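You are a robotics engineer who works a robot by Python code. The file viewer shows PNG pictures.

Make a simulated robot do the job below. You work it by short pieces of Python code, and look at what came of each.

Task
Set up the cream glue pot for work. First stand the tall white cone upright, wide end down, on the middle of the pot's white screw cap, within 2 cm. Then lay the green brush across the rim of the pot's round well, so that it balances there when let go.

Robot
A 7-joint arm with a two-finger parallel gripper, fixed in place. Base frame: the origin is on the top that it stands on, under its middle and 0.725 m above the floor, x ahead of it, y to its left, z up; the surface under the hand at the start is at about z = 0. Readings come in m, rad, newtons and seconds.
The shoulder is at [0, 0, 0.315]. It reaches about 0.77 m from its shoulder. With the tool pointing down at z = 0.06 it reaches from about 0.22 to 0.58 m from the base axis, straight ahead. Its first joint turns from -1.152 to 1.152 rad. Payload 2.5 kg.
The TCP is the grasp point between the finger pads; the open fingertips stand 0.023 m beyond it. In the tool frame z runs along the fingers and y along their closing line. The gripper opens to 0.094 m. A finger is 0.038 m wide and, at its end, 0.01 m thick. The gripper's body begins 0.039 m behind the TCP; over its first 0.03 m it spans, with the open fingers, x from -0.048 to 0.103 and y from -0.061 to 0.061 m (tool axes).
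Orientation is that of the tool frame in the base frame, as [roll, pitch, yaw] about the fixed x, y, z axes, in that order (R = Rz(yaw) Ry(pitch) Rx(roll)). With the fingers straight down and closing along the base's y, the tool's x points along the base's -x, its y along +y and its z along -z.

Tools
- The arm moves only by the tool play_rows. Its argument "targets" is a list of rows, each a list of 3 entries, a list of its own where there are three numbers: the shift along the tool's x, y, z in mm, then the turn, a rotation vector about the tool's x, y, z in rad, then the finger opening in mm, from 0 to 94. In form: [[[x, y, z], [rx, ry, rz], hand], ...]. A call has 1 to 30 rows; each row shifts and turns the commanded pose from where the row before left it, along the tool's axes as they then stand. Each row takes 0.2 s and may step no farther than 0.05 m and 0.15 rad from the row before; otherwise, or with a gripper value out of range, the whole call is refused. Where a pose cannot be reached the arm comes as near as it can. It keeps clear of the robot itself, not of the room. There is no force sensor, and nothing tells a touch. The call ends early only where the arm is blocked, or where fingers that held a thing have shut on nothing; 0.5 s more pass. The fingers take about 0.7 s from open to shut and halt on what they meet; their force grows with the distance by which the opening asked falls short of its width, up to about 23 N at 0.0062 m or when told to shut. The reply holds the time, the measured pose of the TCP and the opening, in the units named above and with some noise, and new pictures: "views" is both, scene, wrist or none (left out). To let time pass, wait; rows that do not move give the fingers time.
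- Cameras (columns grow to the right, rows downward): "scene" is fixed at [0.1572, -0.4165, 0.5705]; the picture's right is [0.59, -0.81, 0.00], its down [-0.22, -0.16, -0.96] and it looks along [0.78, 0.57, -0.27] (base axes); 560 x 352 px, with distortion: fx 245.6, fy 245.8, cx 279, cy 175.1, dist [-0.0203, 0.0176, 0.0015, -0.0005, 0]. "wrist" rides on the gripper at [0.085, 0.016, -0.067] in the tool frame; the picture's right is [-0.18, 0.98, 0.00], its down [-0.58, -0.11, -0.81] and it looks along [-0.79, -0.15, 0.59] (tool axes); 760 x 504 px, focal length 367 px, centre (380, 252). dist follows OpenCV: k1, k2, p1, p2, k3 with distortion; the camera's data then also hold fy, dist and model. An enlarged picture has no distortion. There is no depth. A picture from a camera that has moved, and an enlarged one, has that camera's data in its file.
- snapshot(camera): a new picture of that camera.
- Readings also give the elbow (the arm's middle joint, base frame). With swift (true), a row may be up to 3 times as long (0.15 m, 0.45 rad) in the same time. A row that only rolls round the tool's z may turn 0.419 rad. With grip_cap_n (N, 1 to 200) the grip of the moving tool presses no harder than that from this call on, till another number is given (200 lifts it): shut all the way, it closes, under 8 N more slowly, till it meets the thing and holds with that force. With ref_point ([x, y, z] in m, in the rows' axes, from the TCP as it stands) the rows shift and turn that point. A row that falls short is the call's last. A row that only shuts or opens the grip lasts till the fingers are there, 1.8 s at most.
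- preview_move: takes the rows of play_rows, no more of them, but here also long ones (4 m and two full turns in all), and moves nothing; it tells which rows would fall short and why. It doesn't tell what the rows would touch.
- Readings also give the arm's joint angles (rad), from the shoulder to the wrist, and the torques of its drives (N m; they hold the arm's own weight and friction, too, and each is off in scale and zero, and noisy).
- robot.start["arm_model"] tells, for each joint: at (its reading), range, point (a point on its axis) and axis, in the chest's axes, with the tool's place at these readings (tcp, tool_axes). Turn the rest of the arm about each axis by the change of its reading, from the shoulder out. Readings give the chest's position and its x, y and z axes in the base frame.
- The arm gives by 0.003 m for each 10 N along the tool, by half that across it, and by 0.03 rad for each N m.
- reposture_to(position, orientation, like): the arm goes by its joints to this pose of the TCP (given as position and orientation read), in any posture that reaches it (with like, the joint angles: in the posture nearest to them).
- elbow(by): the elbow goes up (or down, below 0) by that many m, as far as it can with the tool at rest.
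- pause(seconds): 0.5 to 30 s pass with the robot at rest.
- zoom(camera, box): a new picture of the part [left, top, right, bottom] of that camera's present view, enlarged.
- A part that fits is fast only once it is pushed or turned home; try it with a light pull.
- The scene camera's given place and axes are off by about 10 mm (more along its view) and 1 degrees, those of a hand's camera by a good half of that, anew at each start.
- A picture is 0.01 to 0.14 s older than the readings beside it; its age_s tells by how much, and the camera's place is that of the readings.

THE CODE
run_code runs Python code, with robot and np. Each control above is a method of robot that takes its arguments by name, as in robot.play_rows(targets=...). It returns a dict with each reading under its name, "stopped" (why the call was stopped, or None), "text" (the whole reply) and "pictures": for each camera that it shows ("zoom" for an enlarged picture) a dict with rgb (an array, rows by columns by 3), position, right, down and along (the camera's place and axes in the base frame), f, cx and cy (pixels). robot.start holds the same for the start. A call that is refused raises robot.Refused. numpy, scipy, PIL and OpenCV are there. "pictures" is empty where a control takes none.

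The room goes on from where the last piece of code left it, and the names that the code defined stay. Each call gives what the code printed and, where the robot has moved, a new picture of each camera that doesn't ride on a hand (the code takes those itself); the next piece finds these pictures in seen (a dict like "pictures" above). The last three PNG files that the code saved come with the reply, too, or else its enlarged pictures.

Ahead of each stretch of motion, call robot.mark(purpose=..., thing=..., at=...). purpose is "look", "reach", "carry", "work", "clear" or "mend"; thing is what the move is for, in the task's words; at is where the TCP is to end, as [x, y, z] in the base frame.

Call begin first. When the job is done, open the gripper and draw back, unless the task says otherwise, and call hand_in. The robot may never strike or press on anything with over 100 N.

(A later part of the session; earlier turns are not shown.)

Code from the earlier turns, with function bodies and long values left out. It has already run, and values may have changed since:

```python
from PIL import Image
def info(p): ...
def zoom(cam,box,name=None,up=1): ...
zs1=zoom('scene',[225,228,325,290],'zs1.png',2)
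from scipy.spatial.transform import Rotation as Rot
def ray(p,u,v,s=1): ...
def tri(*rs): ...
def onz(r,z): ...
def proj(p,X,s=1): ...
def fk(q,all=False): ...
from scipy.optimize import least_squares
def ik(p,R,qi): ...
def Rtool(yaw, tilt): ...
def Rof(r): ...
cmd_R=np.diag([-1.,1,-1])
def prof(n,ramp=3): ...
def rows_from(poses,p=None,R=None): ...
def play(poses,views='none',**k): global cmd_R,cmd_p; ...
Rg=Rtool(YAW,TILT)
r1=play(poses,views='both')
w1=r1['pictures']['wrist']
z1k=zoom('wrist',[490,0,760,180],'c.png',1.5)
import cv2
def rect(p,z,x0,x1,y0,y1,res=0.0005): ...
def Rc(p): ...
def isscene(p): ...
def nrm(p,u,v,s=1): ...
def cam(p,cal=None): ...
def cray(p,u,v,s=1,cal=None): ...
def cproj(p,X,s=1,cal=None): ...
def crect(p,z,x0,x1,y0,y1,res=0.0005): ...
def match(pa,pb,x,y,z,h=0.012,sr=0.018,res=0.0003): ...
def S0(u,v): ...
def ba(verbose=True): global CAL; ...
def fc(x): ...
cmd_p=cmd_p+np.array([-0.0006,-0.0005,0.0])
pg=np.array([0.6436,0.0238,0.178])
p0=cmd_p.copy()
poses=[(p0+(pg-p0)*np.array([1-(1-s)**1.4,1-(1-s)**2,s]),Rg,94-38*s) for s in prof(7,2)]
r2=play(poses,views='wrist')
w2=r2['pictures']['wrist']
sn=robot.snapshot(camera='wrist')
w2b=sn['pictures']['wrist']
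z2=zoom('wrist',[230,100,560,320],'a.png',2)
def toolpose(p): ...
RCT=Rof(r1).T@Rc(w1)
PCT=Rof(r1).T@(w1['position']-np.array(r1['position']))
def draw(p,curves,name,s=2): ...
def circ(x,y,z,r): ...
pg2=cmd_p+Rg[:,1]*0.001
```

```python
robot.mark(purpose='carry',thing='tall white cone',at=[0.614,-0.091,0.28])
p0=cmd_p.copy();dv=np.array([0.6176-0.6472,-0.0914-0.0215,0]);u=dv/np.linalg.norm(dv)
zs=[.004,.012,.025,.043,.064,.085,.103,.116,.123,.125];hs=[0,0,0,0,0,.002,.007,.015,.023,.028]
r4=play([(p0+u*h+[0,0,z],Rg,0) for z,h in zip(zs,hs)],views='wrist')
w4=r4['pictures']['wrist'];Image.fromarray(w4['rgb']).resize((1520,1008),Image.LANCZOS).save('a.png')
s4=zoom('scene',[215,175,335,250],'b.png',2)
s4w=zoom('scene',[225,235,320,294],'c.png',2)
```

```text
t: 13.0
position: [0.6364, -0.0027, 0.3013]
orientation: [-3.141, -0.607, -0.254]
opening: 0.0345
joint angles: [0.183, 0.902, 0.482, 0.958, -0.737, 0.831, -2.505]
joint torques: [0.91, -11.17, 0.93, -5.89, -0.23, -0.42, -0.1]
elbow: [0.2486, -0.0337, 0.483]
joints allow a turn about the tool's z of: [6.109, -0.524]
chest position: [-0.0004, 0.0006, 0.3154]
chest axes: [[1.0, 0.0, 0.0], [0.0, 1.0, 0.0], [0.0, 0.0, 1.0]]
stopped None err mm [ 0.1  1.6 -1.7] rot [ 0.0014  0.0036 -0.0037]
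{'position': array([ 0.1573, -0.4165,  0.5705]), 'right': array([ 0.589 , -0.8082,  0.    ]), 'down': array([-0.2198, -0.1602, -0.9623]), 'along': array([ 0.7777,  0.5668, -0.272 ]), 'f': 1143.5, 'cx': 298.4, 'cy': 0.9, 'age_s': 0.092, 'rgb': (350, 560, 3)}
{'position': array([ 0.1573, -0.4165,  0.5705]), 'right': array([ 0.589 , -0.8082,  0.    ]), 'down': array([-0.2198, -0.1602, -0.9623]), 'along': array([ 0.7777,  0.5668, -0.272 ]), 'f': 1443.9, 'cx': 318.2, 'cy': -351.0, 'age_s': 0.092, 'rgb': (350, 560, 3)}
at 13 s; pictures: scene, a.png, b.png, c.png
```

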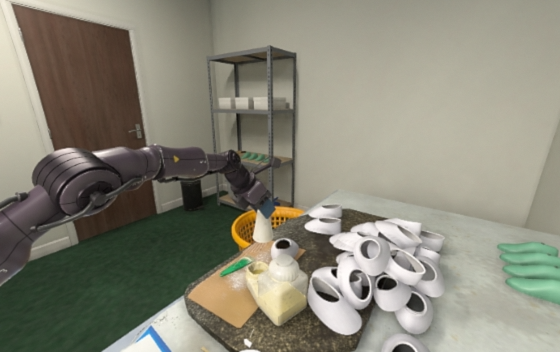

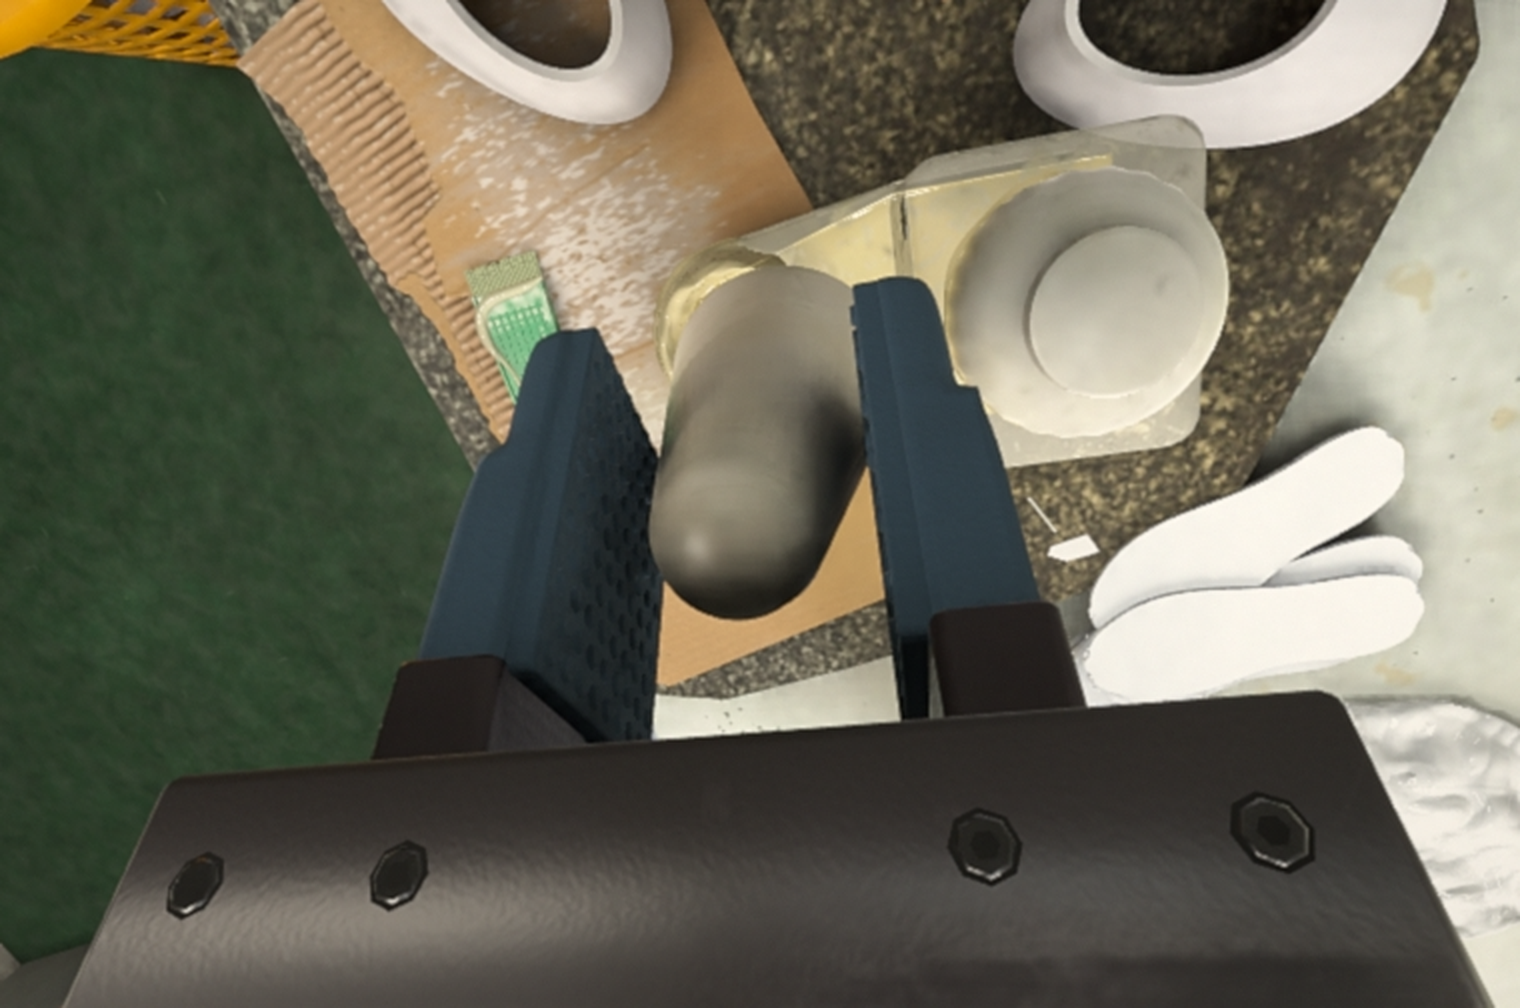

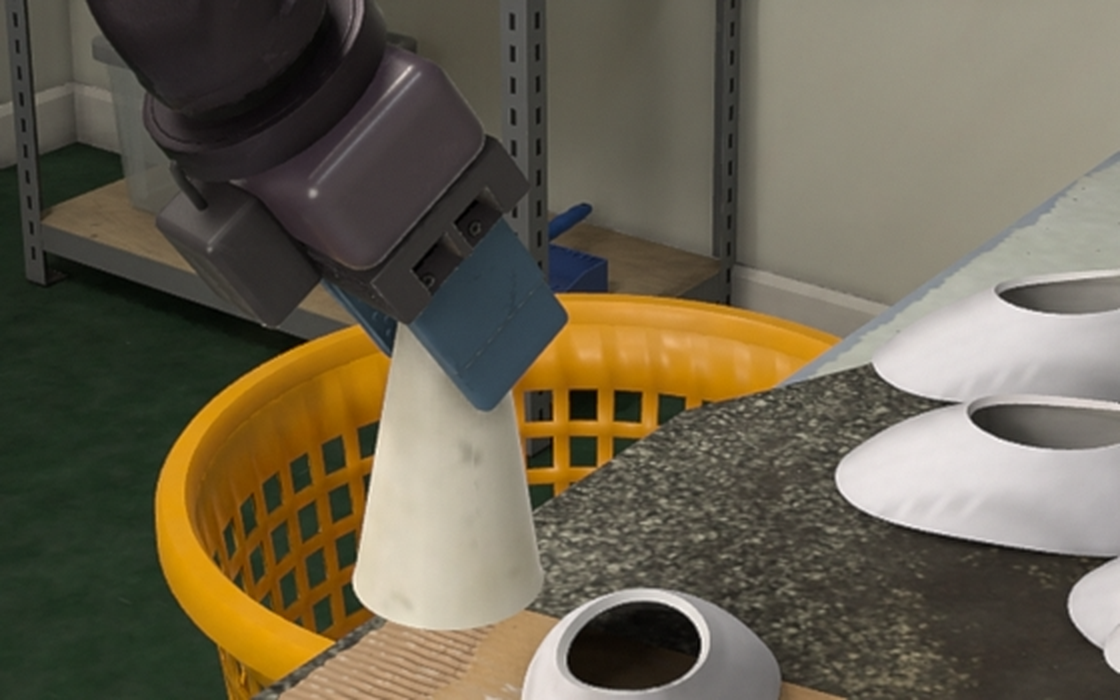

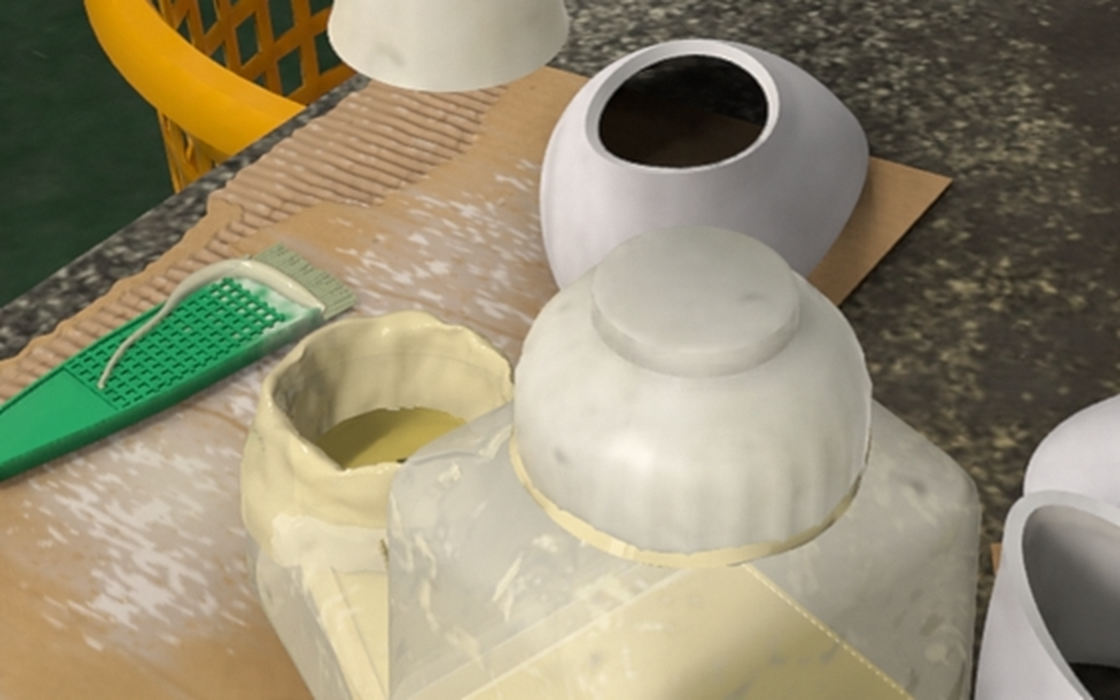

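```python
def cone_fit(sil,base,x0,H=None):
    def f(x):
        b=x[:3];a=np.array([x[3],x[4],1]);a/=np.linalg.norm(a);rb,k=x[5:7];o=[]
        for ob in sil:
            c,d=cray(*ob);t=np.linspace(0.05,0.9,8000);P=c+t[:,None]*d-b;h=P@a
            o.append((np.linalg.norm(P-h[:,None]*a,axis=1)-(rb-k*h)).min())
        for ob in base:
            c,d=cray(*ob);P=c+d*((b-c)@a)/(d@a);o.append(np.linalg.norm(P-b)-rb)
        return np.array(o)*1000
    s=least_squares(f,x0,x_scale=[.01,.01,.01,.1,.1,.01,.1],diff_step=None);print(s.x.round(4),s.fun.round(1));return s.x
sil=[(s4,u,v,2) for u,v in [(392,360),(380,425),(367,500),(356,565),(514,400),(524,470),(534,530)]]+[(w4,u,v,2) for u,v in [(676,360),(664,425),(654,485),(860,470),(840,520),(822,565)]]
base=[(s4,u,v,2) for u,v in [(354,585),(370,609),(400,623),(445,629),(490,623),(525,606),(543,577)]]+[(s4w,u,v,2) for u,v in [(328,32),(450,91),(569,22)]]+[(w4,u,v,2) for u,v in [(700,303),(740,275),(790,266),(840,278)]]
C4=cone_fit(sil,base,[.64,-.005,.205,0,0,.029,.165])
print(toolpose(w4)[0],cmd_p)
pts=np.array([onz(cray(w4,u,v,2),0.1803) for u,v in [(1031,320),(1128,226),(1201,300),(1105,395),(1060,255),(1055,377),(1178,360)]])
def fitc(P):
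    A=np.c_[2*P[:,:2],np.ones(len(P))];s=np.linalg.lstsq(A,(P[:,:2]**2).sum(1),rcond=None)[0];r=np.sqrt(s[2]+s[0]**2+s[1]**2);return np.r_[s[:2],r].round(4),((np.linalg.norm(P[:,:2]-s[:2],axis=1)-r)*1000).round(1)
print(fitc(pts))
for x,y in [(0.70,0.08),(0.73,0.05),(0.75,0.12)]:
    print(match(w1,w4,x,y,0.029)[:2])
a=np.array([C4[3],C4[4],1])
cs=[circ(*(C4[:3]+a*h),C4[5]-C4[6]*h) for h in (0,.04,.08,.11)]+[circ(.6176,-.0914,.1803,.023)]
draw(w4,cs,'a.png');draw(s4,cs,'b.png')
```

```text
[ 0.6398 -0.0029  0.2057 -0.0058 -0.0207  0.0294  0.1724] [-0.   0.2  0.2  0.1  0.7 -0.3 -0.8 -1.2 -0.4 -0.2 -0.9 -0.1  0.4  0.2
  0.3  0.  -0.2 -0.2 -0.5 -0.5  0.5  0.2 -0.5  0.3  0.5  0.8  1.5]
[ 0.63790093 -0.00510778  0.30192366] [ 0.63625158 -0.00425351  0.303     ]
(array([ 0.6196, -0.0918,  0.0223]), array([-0.2,  0.1, -0.2,  0.2,  0.1, -0.1,  0.1]))
(0.9843928813934326, array([ 0.0015, -0.0012,  0.    ]))
(0.97069251537323, array([ 0.0015, -0.0012,  0.    ]))
(0.9728086590766907, array([ 0.0015, -0.0012,  0.    ]))
at 13 s; pictures: a.png, b.png
```

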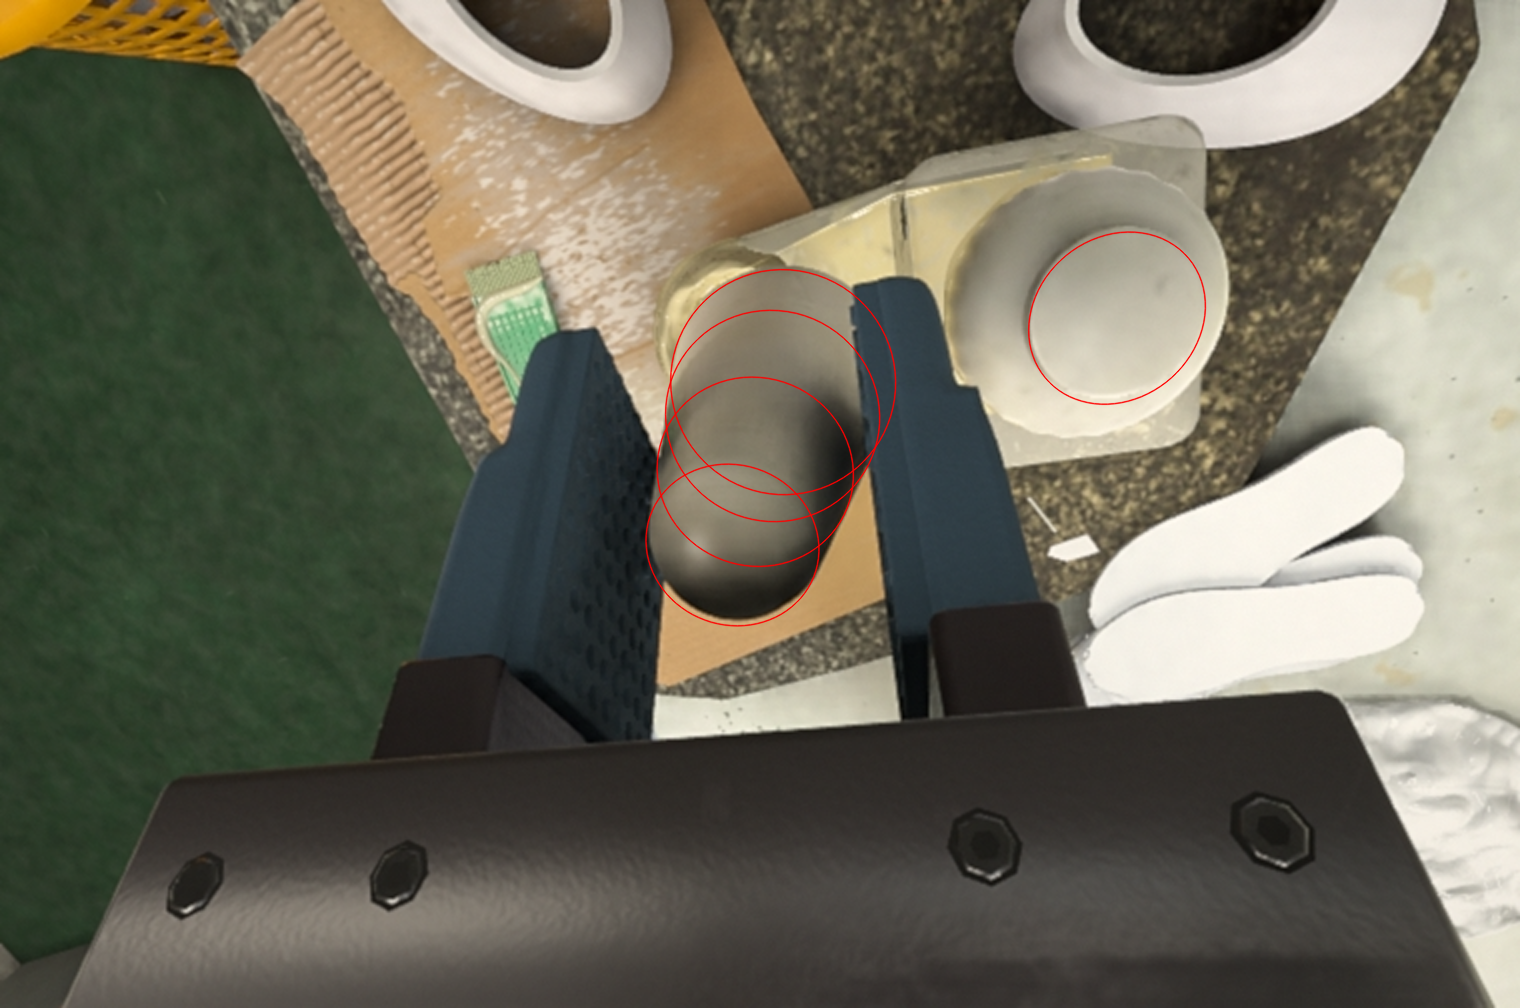

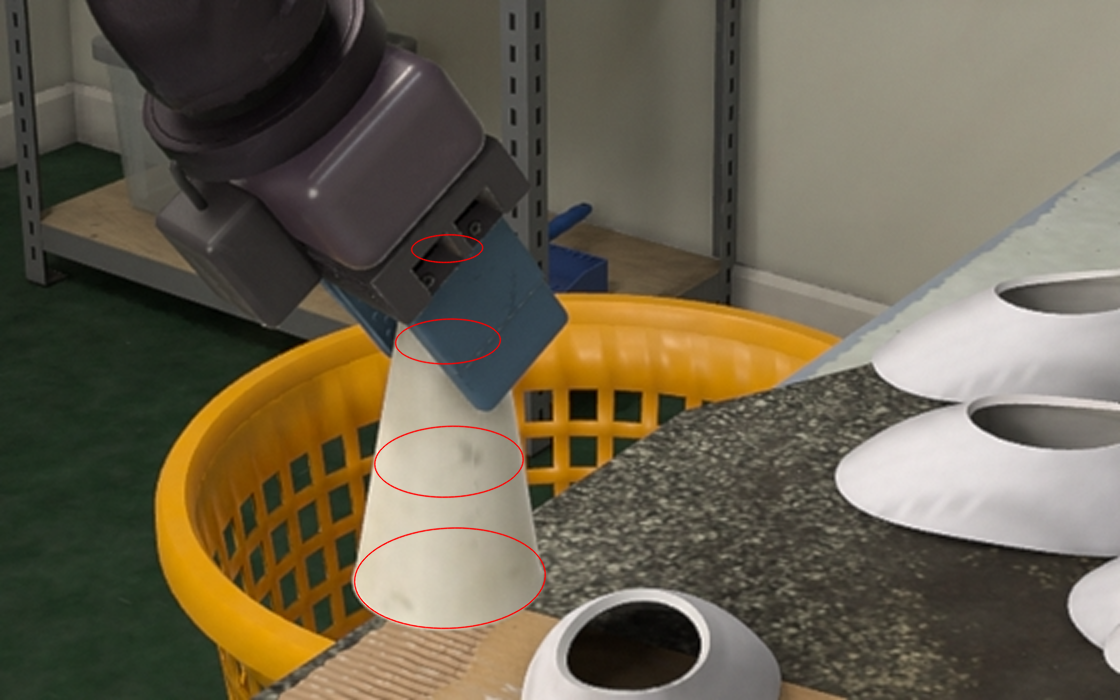

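```python
b0=np.array([0.6400,-0.0032,0.2057]);bt=np.array([0.6190,-0.0917,0.186])
off=cmd_p-b0;R0=cmd_R.copy();rv=np.array([-0.018,0.005,0])
poses=[]
for s,t in zip([.06,.2,.42,.65,.84,.95,.99,1,1],[0,0,0,0.02,.12,.35,.65,.88,1]):
    dR=Rot.from_rotvec(rv*s).as_matrix()
    poses.append((b0+(bt-b0)*[s,s,t]+dR@off,dR@R0,0))
robot.mark(purpose='carry',thing='tall white cone',at=[float(x) for x in poses[-1][0]-[0,0,0.006]])
r5=play(poses,views='wrist')
w5=r5['pictures']['wrist']
z5=zoom('wrist',[230,100,560,320],'a.png',2)
s5=zoom('scene',[235,218,335,281],'b.png',2)
```

```text
t: 15.3
position: [0.6161, -0.0888, 0.2824]
orientation: [3.127, -0.612, -0.244]
opening: 0.0345
joint angles: [0.386, 0.855, 0.499, 1.127, -0.709, 0.695, -2.618]
joint torques: [0.68, -10.76, 0.85, -6.04, -0.26, -0.45, 0.0]
elbow: [0.2268, -0.0789, 0.4949]
joints allow a turn about the tool's z of: [6.283, -0.524]
chest position: [-0.0004, 0.0006, 0.3154]
chest axes: [[1.0, 0.0, 0.0], [0.0, 1.0, 0.0], [0.0, 0.0, 1.0]]
stopped None err mm [ 0.4  2.2 -0.9] rot [ 0.0061 -0.0032 -0.0024]
{'position': array([ 0.6423, -0.1118,  0.3867]), 'right': array([-0.3921, -0.9153, -0.0922]), 'down': array([-0.8805,  0.3443,  0.3258]), 'along': array([-0.2665,  0.209 , -0.9409]), 'f': 840.1, 'cx': 345.6, 'cy': 348.2, 'age_s': 0.079, 'rgb': (504, 760, 3)}
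{'position': array([ 0.1572, -0.4165,  0.5705]), 'right': array([ 0.5889, -0.8082,  0.    ]), 'down': array([-0.2198, -0.1602, -0.9623]), 'along': array([ 0.7777,  0.5667, -0.272 ]), 'f': 1359.5, 'cx': 246.4, 'cy': -237.1, 'age_s': 0.099, 'rgb': (350, 560, 3)}
at 15 s; pictures: scene, a.png, b.png
```

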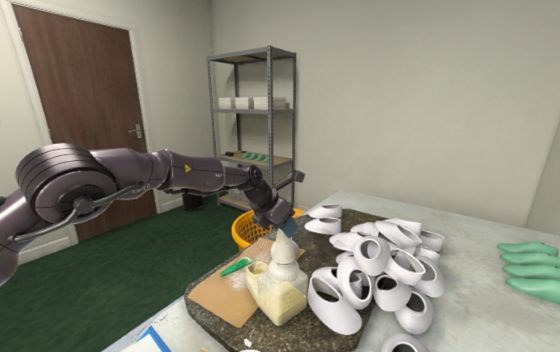

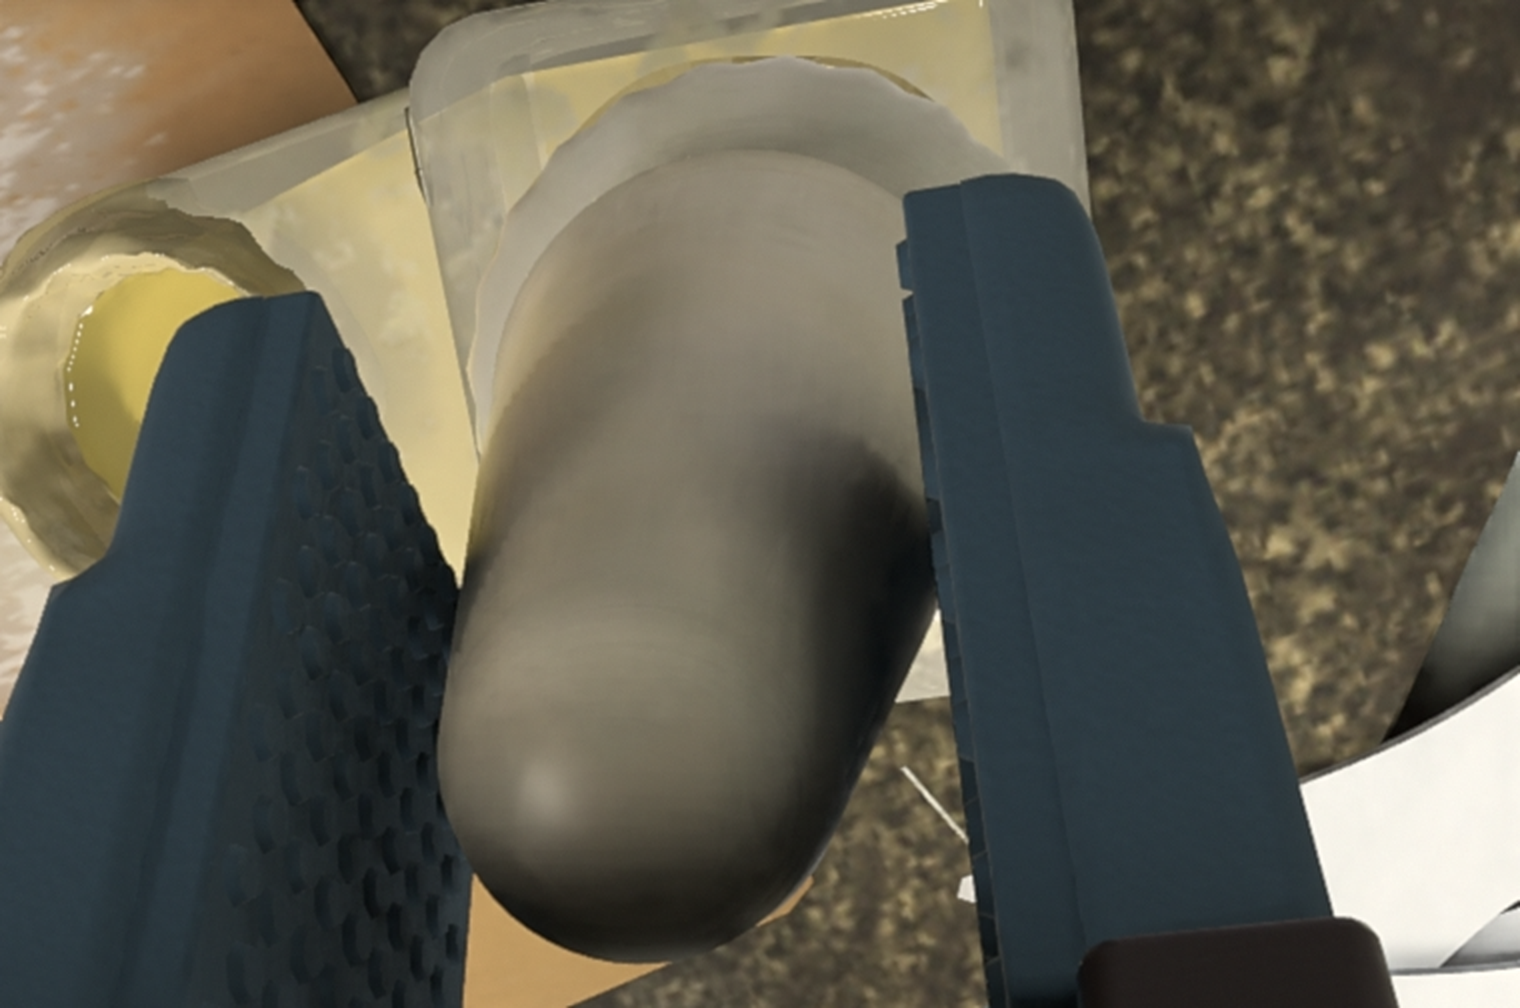

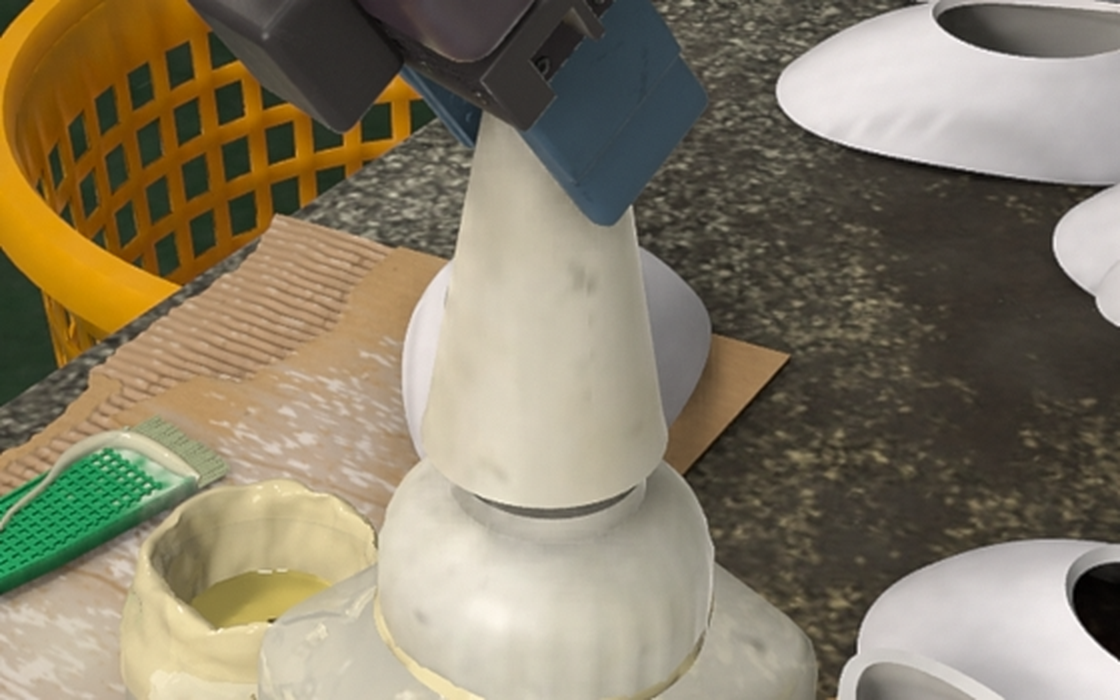

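```python
sil=[(s5,u,v,2) for u,v in [(476,145),(463,215),(444,315),(425,415),(634,210),(647,295),(662,400)]]+[(z5,u,v,2) for u,v in [(492,390),(474,500),(450,650),(934,615),(880,740),(836,835)]]
base=[(s5,u,v,2) for u,v in [(420,445),(452,484),(500,503),(555,510),(605,502),(645,480),(668,437)]]+[(z5,u,v,2) for u,v in [(520,290),(580,212),(660,165),(750,149),(830,161),(895,195)]]
C5=cone_fit(sil,base,[.62,-.09,.186,0,0,.029,.165])
pts=np.array([onz(cray(z5,u,v,2),0.15) for u,v in [(468,370),(500,235),(570,135),(670,75),(780,57),(880,76),(965,125)]]);print(fitc(pts))
pts=np.array([onz(cray(w4,u,v,2),0.15) for u,v in [(955,290),(985,220),(1040,180),(1100,167),(1180,192),(1227,280),(1190,385),(1080,437),(1000,415)]]);print(fitc(pts))
s5z=zoom('scene',[255,245,315,283])
draw(s5z,[circ(*C5[:3],C5[5]),circ(.6176,-.0914,.1803,.023)],'a.png')
```

```text
[ 0.6175 -0.0909  0.1874 -0.0058 -0.0065  0.0296  0.174 ] [ 0.2  0.1 -0.  -0.1  0.6  0.  -0.9 -0.8 -0.4 -0.1 -0.5  0.   0.1  0.9
  0.4 -0.4 -0.1 -0.  -0.4 -0.8 -0.4  0.1  0.4  0.6  0.8  0.7]
(array([ 0.6168, -0.092 ,  0.0409]), array([ 0.2, -0.3,  0.1,  0.1,  0. ,  0. , -0.1]))
(array([ 0.6178, -0.0928,  0.0412]), array([-0.4,  1.1,  0.4, -0.4, -0.9, -0. ,  1. , -0.2, -0.5]))
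{'position': array([ 0.1572, -0.4165,  0.5705]), 'right': array([ 0.5889, -0.8082,  0.    ]), 'down': array([-0.2198, -0.1602, -0.9623]), 'along': array([ 0.7777,  0.5667, -0.272 ]), 'f': 2255.2, 'cx': 224.7, 'cy': -641.9, 'age_s': 0.099, 'rgb': (350, 560, 3)}
at 15 s; pictures: a.png
```

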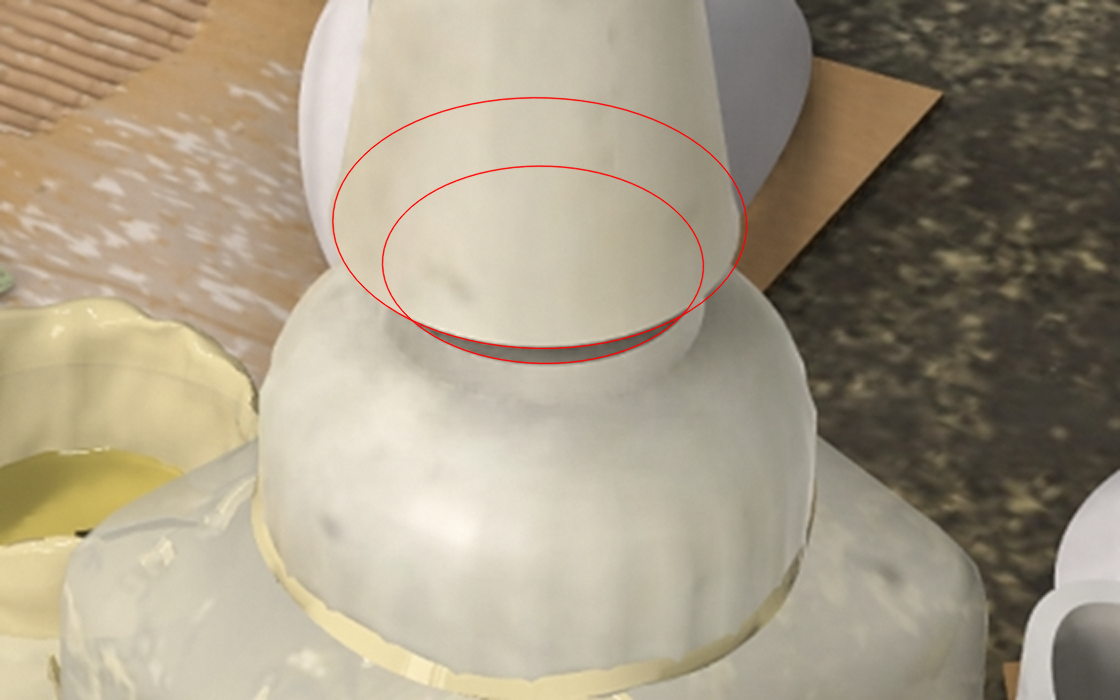

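```python
p0=cmd_p.copy();d=np.array([-0.0002,-0.0008,-0.0085])
r6=play([(p0+d*s,cmd_R,0) for s in (.35,.7,.9,1)],views='wrist')
z6=zoom('wrist',[230,100,560,320],'a.png',2)
s6=zoom('scene',[255,245,315,283])
draw(s6,[circ(*(C5[:3]+d),C5[5])],'b.png')
```

```text
t: 16.3
position: [0.6162, -0.0908, 0.2738]
orientation: [3.127, -0.612, -0.244]
opening: 0.0345
joint angles: [0.382, 0.864, 0.49, 1.134, -0.716, 0.677, -2.608]
joint torques: [0.44, -10.14, 0.99, -5.93, -0.2, -0.41, -0.07]
elbow: [0.2318, -0.0797, 0.4926]
joints allow a turn about the tool's z of: [6.283, -0.524]
chest position: [-0.0004, 0.0006, 0.3154]
chest axes: [[1.0, 0.0, 0.0], [0.0, 1.0, 0.0], [0.0, 0.0, 1.0]]
stopped None err mm [ 0.7  1.  -1. ] rot [ 0.0061 -0.0032 -0.0024]
{'position': array([ 0.6429, -0.1123,  0.3793]), 'right': array([-0.3926, -0.9151, -0.0924]), 'down': array([-0.8803,  0.3446,  0.3261]), 'along': array([-0.2665,  0.2094, -0.9408]), 'f': 840.1, 'cx': 345.6, 'cy': 348.2, 'age_s': 0.074, 'rgb': (504, 760, 3)}
{'position': array([ 0.1572, -0.4165,  0.5705]), 'right': array([ 0.5889, -0.8082,  0.    ]), 'down': array([-0.2198, -0.1602, -0.9623]), 'along': array([ 0.7777,  0.5667, -0.272 ]), 'f': 2255.2, 'cx': 224.7, 'cy': -641.9, 'age_s': 0.094, 'rgb': (350, 560, 3)}
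at 16 s; pictures: scene, a.png, b.png
```

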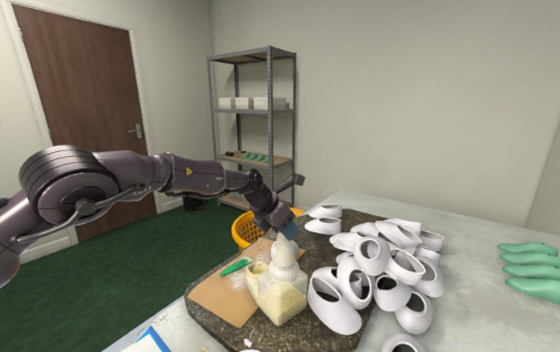

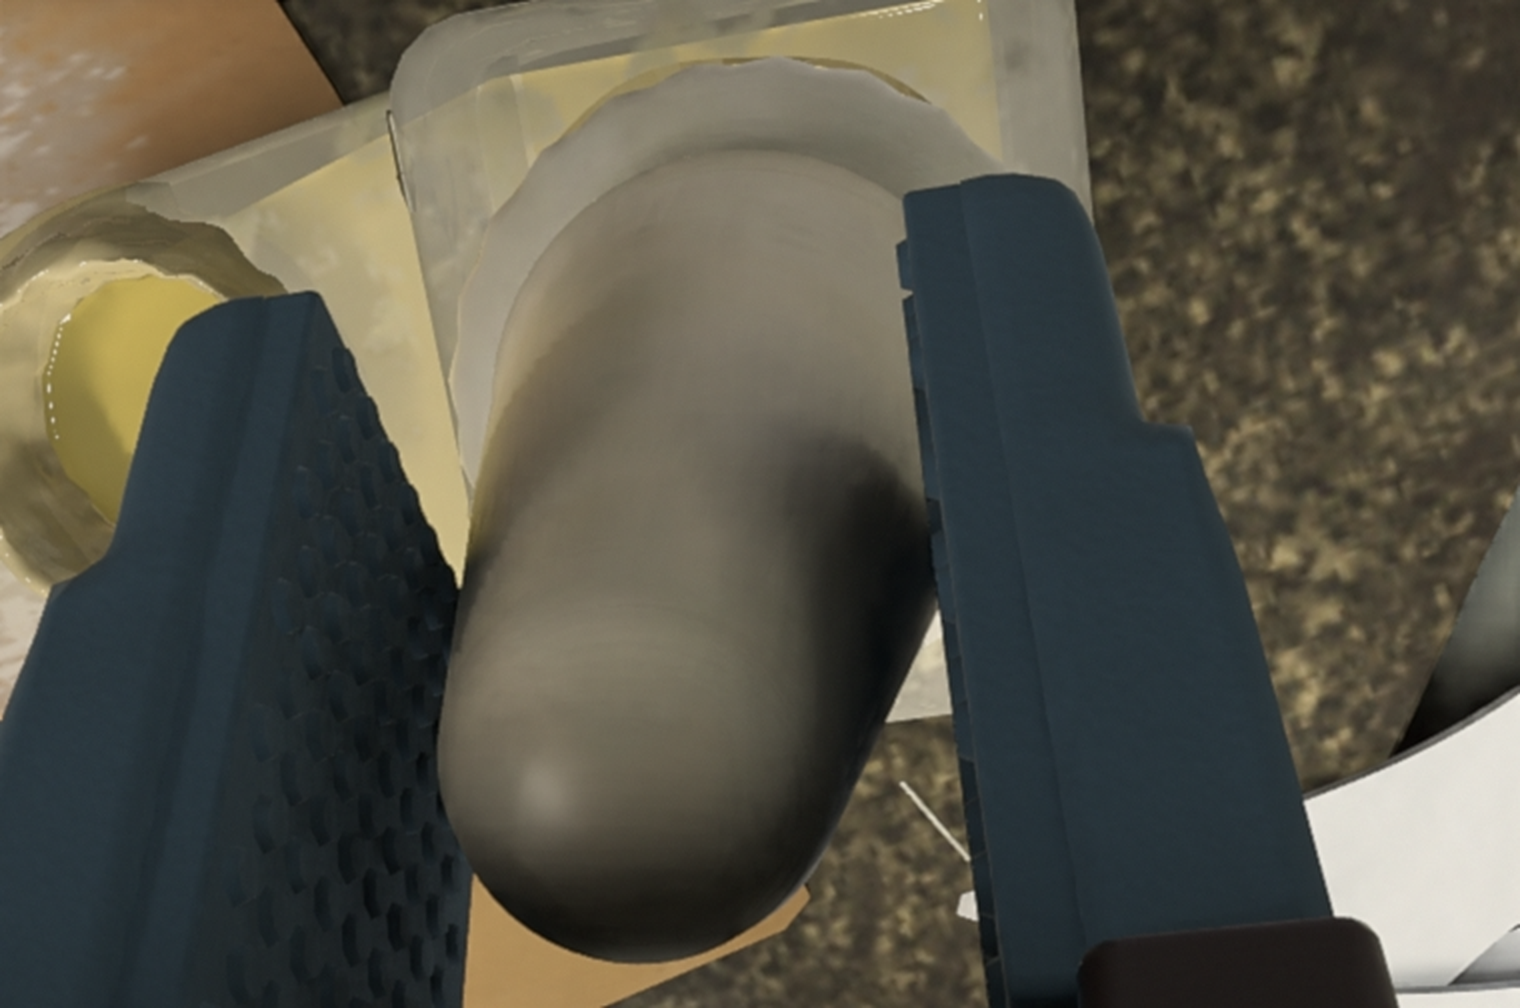

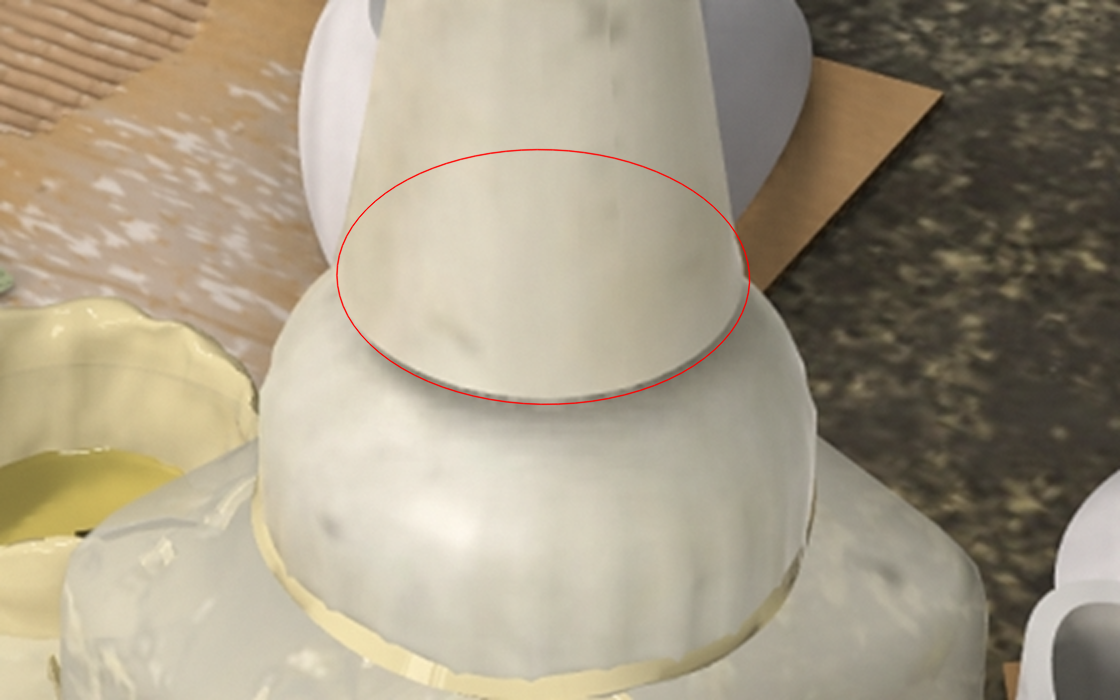

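```python
p0=cmd_p.copy();d2=np.array([0,0,-0.002])
r7=play([(p0+d2*s,cmd_R,0) for s in (.5,1)],views='wrist')
z7=zoom('wrist',[230,100,560,320],'a.png',2)
s7=zoom('scene',[255,245,315,283])
draw(s7,[circ(*(C5[:3]+d+d2),C5[5])],'b.png')
```

```text
t: 16.9
position: [0.616, -0.091, 0.2727]
orientation: [3.127, -0.612, -0.246]
opening: 0.0345
joint angles: [0.382, 0.866, 0.487, 1.138, -0.719, 0.67, -2.606]
joint torques: [0.51, -10.31, 0.94, -5.95, -0.24, -0.39, -0.01]
elbow: [0.2331, -0.0807, 0.491]
joints allow a turn about the tool's z of: [6.283, -0.524]
chest position: [-0.0004, 0.0006, 0.3154]
chest axes: [[1.0, 0.0, 0.0], [0.0, 1.0, 0.0], [0.0, 0.0, 1.0]]
stopped None err mm [ 0.5  0.8 -0.1] rot [ 0.0061 -0.0032 -0.0044]
{'position': array([ 0.6428, -0.1118,  0.377 ]), 'right': array([-0.3898, -0.9161, -0.0933]), 'down': array([-0.8815,  0.3418,  0.3257]), 'along': array([-0.2665,  0.2092, -0.9408]), 'f': 840.1, 'cx': 345.6, 'cy': 348.2, 'age_s': 0.088, 'rgb': (504, 760, 3)}
{'position': array([ 0.1572, -0.4165,  0.5705]), 'right': array([ 0.5889, -0.8082,  0.    ]), 'down': array([-0.2198, -0.1602, -0.9623]), 'along': array([ 0.7777,  0.5667, -0.272 ]), 'f': 2255.2, 'cx': 224.7, 'cy': -641.9, 'age_s': 0.074, 'rgb': (350, 560, 3)}
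at 17 s; pictures: scene, a.png, b.png
```

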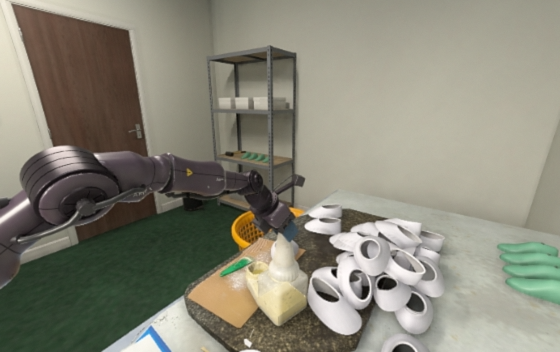

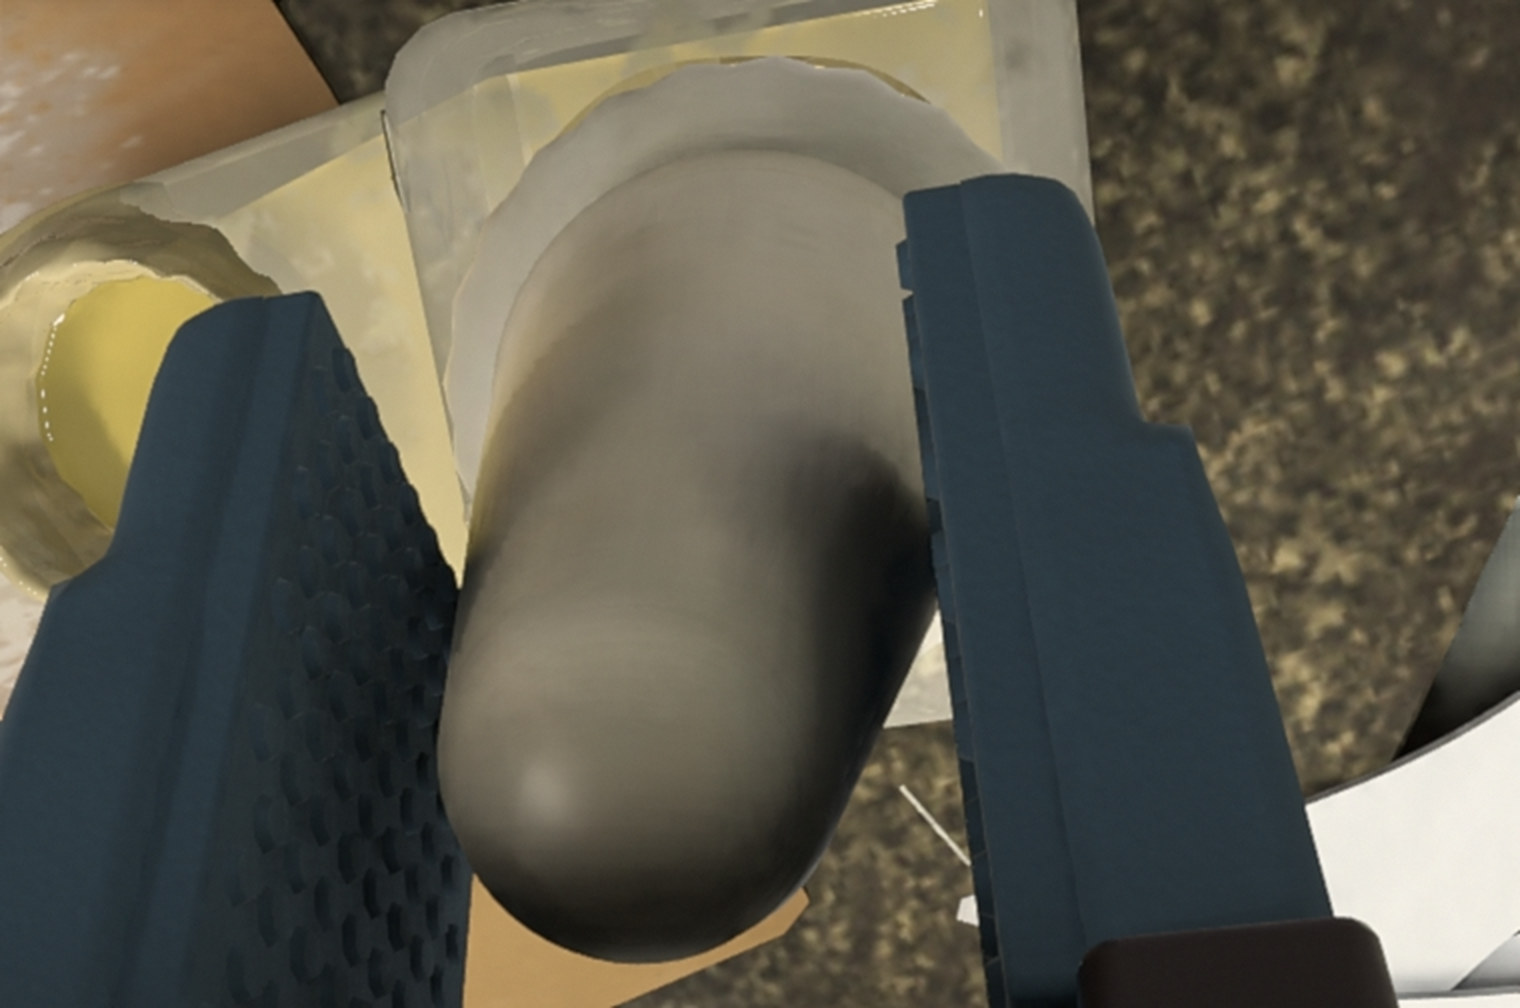

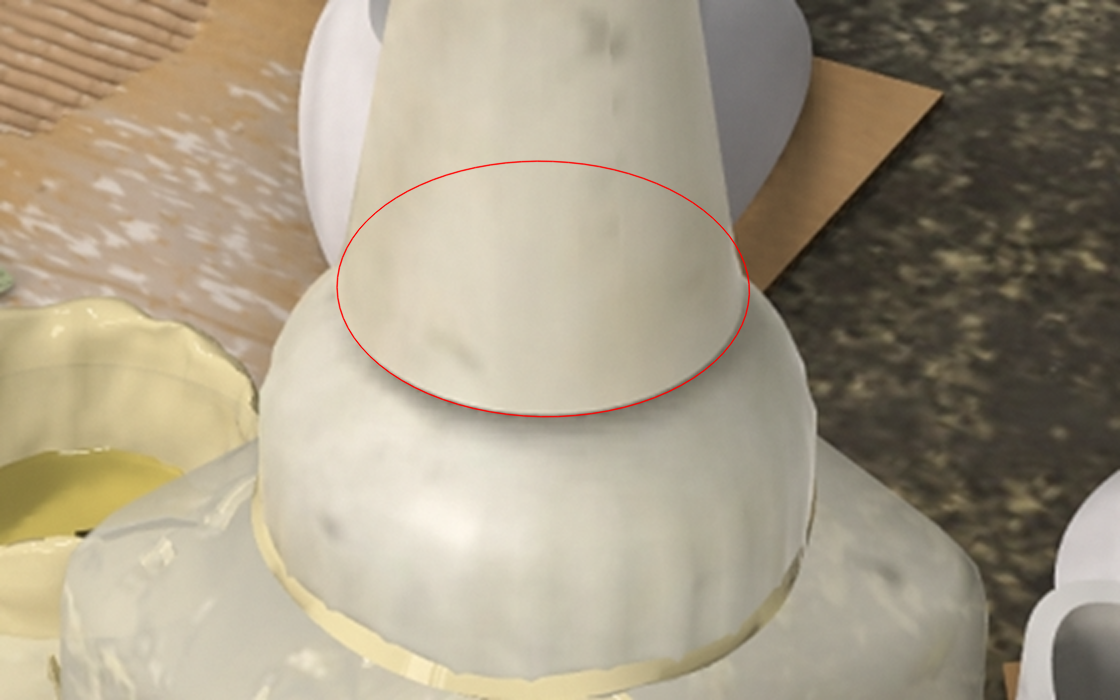

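```python
for ob in [(zs1,565,332,2),(zs1,535,352,2),(zs1,510,378,2),(zs1,765,342,2),(zs1,795,370,2),(zs1,815,402,2)]:
    c,dd=cray(*ob);t=np.linspace(0.5,0.9,8000);P=c+t[:,None]*dd;r=np.hypot(P[:,0]-.6176,P[:,1]+.0914)
    print([round(float(np.interp(-z,-P[:,2],r)),4) for z in (.174,.172,.170,.168,.166,.16)])
for z in (.176,.174,.172):
    print(z,fitc(np.array([onz(cray(z1k,u,v,1.5),z) for u,v in [(546,450),(560,365),(620,268),(700,192),(565,545),(625,618),(690,648)]])))
```

```text
[0.0283, 0.0301, 0.0321, 0.0342, 0.0363, 0.0433]
[0.0312, 0.0322, 0.0334, 0.0348, 0.0363, 0.0417]
[0.0356, 0.0357, 0.0361, 0.0366, 0.0374, 0.0407]
[0.0284, 0.0299, 0.0316, 0.0335, 0.0354, 0.042]
[0.032, 0.0324, 0.0332, 0.0341, 0.0352, 0.0395]
[0.0372, 0.0368, 0.0366, 0.0365, 0.0367, 0.0384]
0.176 (array([ 0.6181, -0.0905,  0.0235]), array([-0. ,  0.3, -0.1, -0. , -0.1, -0. ,  0.1]))
0.174 (array([ 0.6178, -0.0917,  0.0237]), array([-0. ,  0.3, -0.2,  0. , -0.1, -0.1,  0.1]))
0.172 (array([ 0.6174, -0.0928,  0.024 ]), array([-0.1,  0.3, -0.1,  0. , -0.1, -0. ,  0.1]))
at 17 s; pictures: none, as the robot has not moved
```

```python
p0=cmd_p.copy();d3=np.array([0,0,-0.0055])
robot.mark(purpose='carry',thing='tall white cone',at=[float(x) for x in p0+d3])
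r8=play([(p0+d3*s,cmd_R,0) for s in (.4,.75,1)],views='wrist')
z8=zoom('wrist',[230,100,560,320],'a.png',2)
s8=zoom('scene',[255,245,315,283])
draw(s8,[circ(*(C5[:3]+d+d2+d3),C5[5])],'b.png')
```

```text
t: 17.8
position: [0.6166, -0.0918, 0.2685]
orientation: [3.129, -0.612, -0.246]
opening: 0.0345
joint angles: [0.384, 0.871, 0.482, 1.147, -0.723, 0.656, -2.601]
joint torques: [0.64, -9.11, 0.98, -5.36, -0.11, -0.33, -0.08]
elbow: [0.2342, -0.0792, 0.4898]
joints allow a turn about the tool's z of: [6.283, -0.524]
chest position: [-0.0004, 0.0006, 0.3154]
chest axes: [[1.0, 0.0, 0.0], [0.0, 1.0, 0.0], [0.0, 0.0, 1.0]]
stopped None err mm [1.1 0.  1.2] rot [ 0.0077 -0.0036 -0.0032]
{'position': array([ 0.6421, -0.1135,  0.3712]), 'right': array([-0.3923, -0.915 , -0.0936]), 'down': array([-0.8808,  0.3445,  0.325 ]), 'along': array([-0.2651,  0.2099, -0.941 ]), 'f': 840.1, 'cx': 345.6, 'cy': 348.2, 'age_s': 0.079, 'rgb': (504, 760, 3)}
{'position': array([ 0.1572, -0.4165,  0.5705]), 'right': array([ 0.5889, -0.8082,  0.    ]), 'down': array([-0.2198, -0.1602, -0.9623]), 'along': array([ 0.7777,  0.5667, -0.272 ]), 'f': 2255.2, 'cx': 224.7, 'cy': -641.9, 'age_s': 0.095, 'rgb': (350, 560, 3)}
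at 19 s; pictures: scene, a.png, b.png
```

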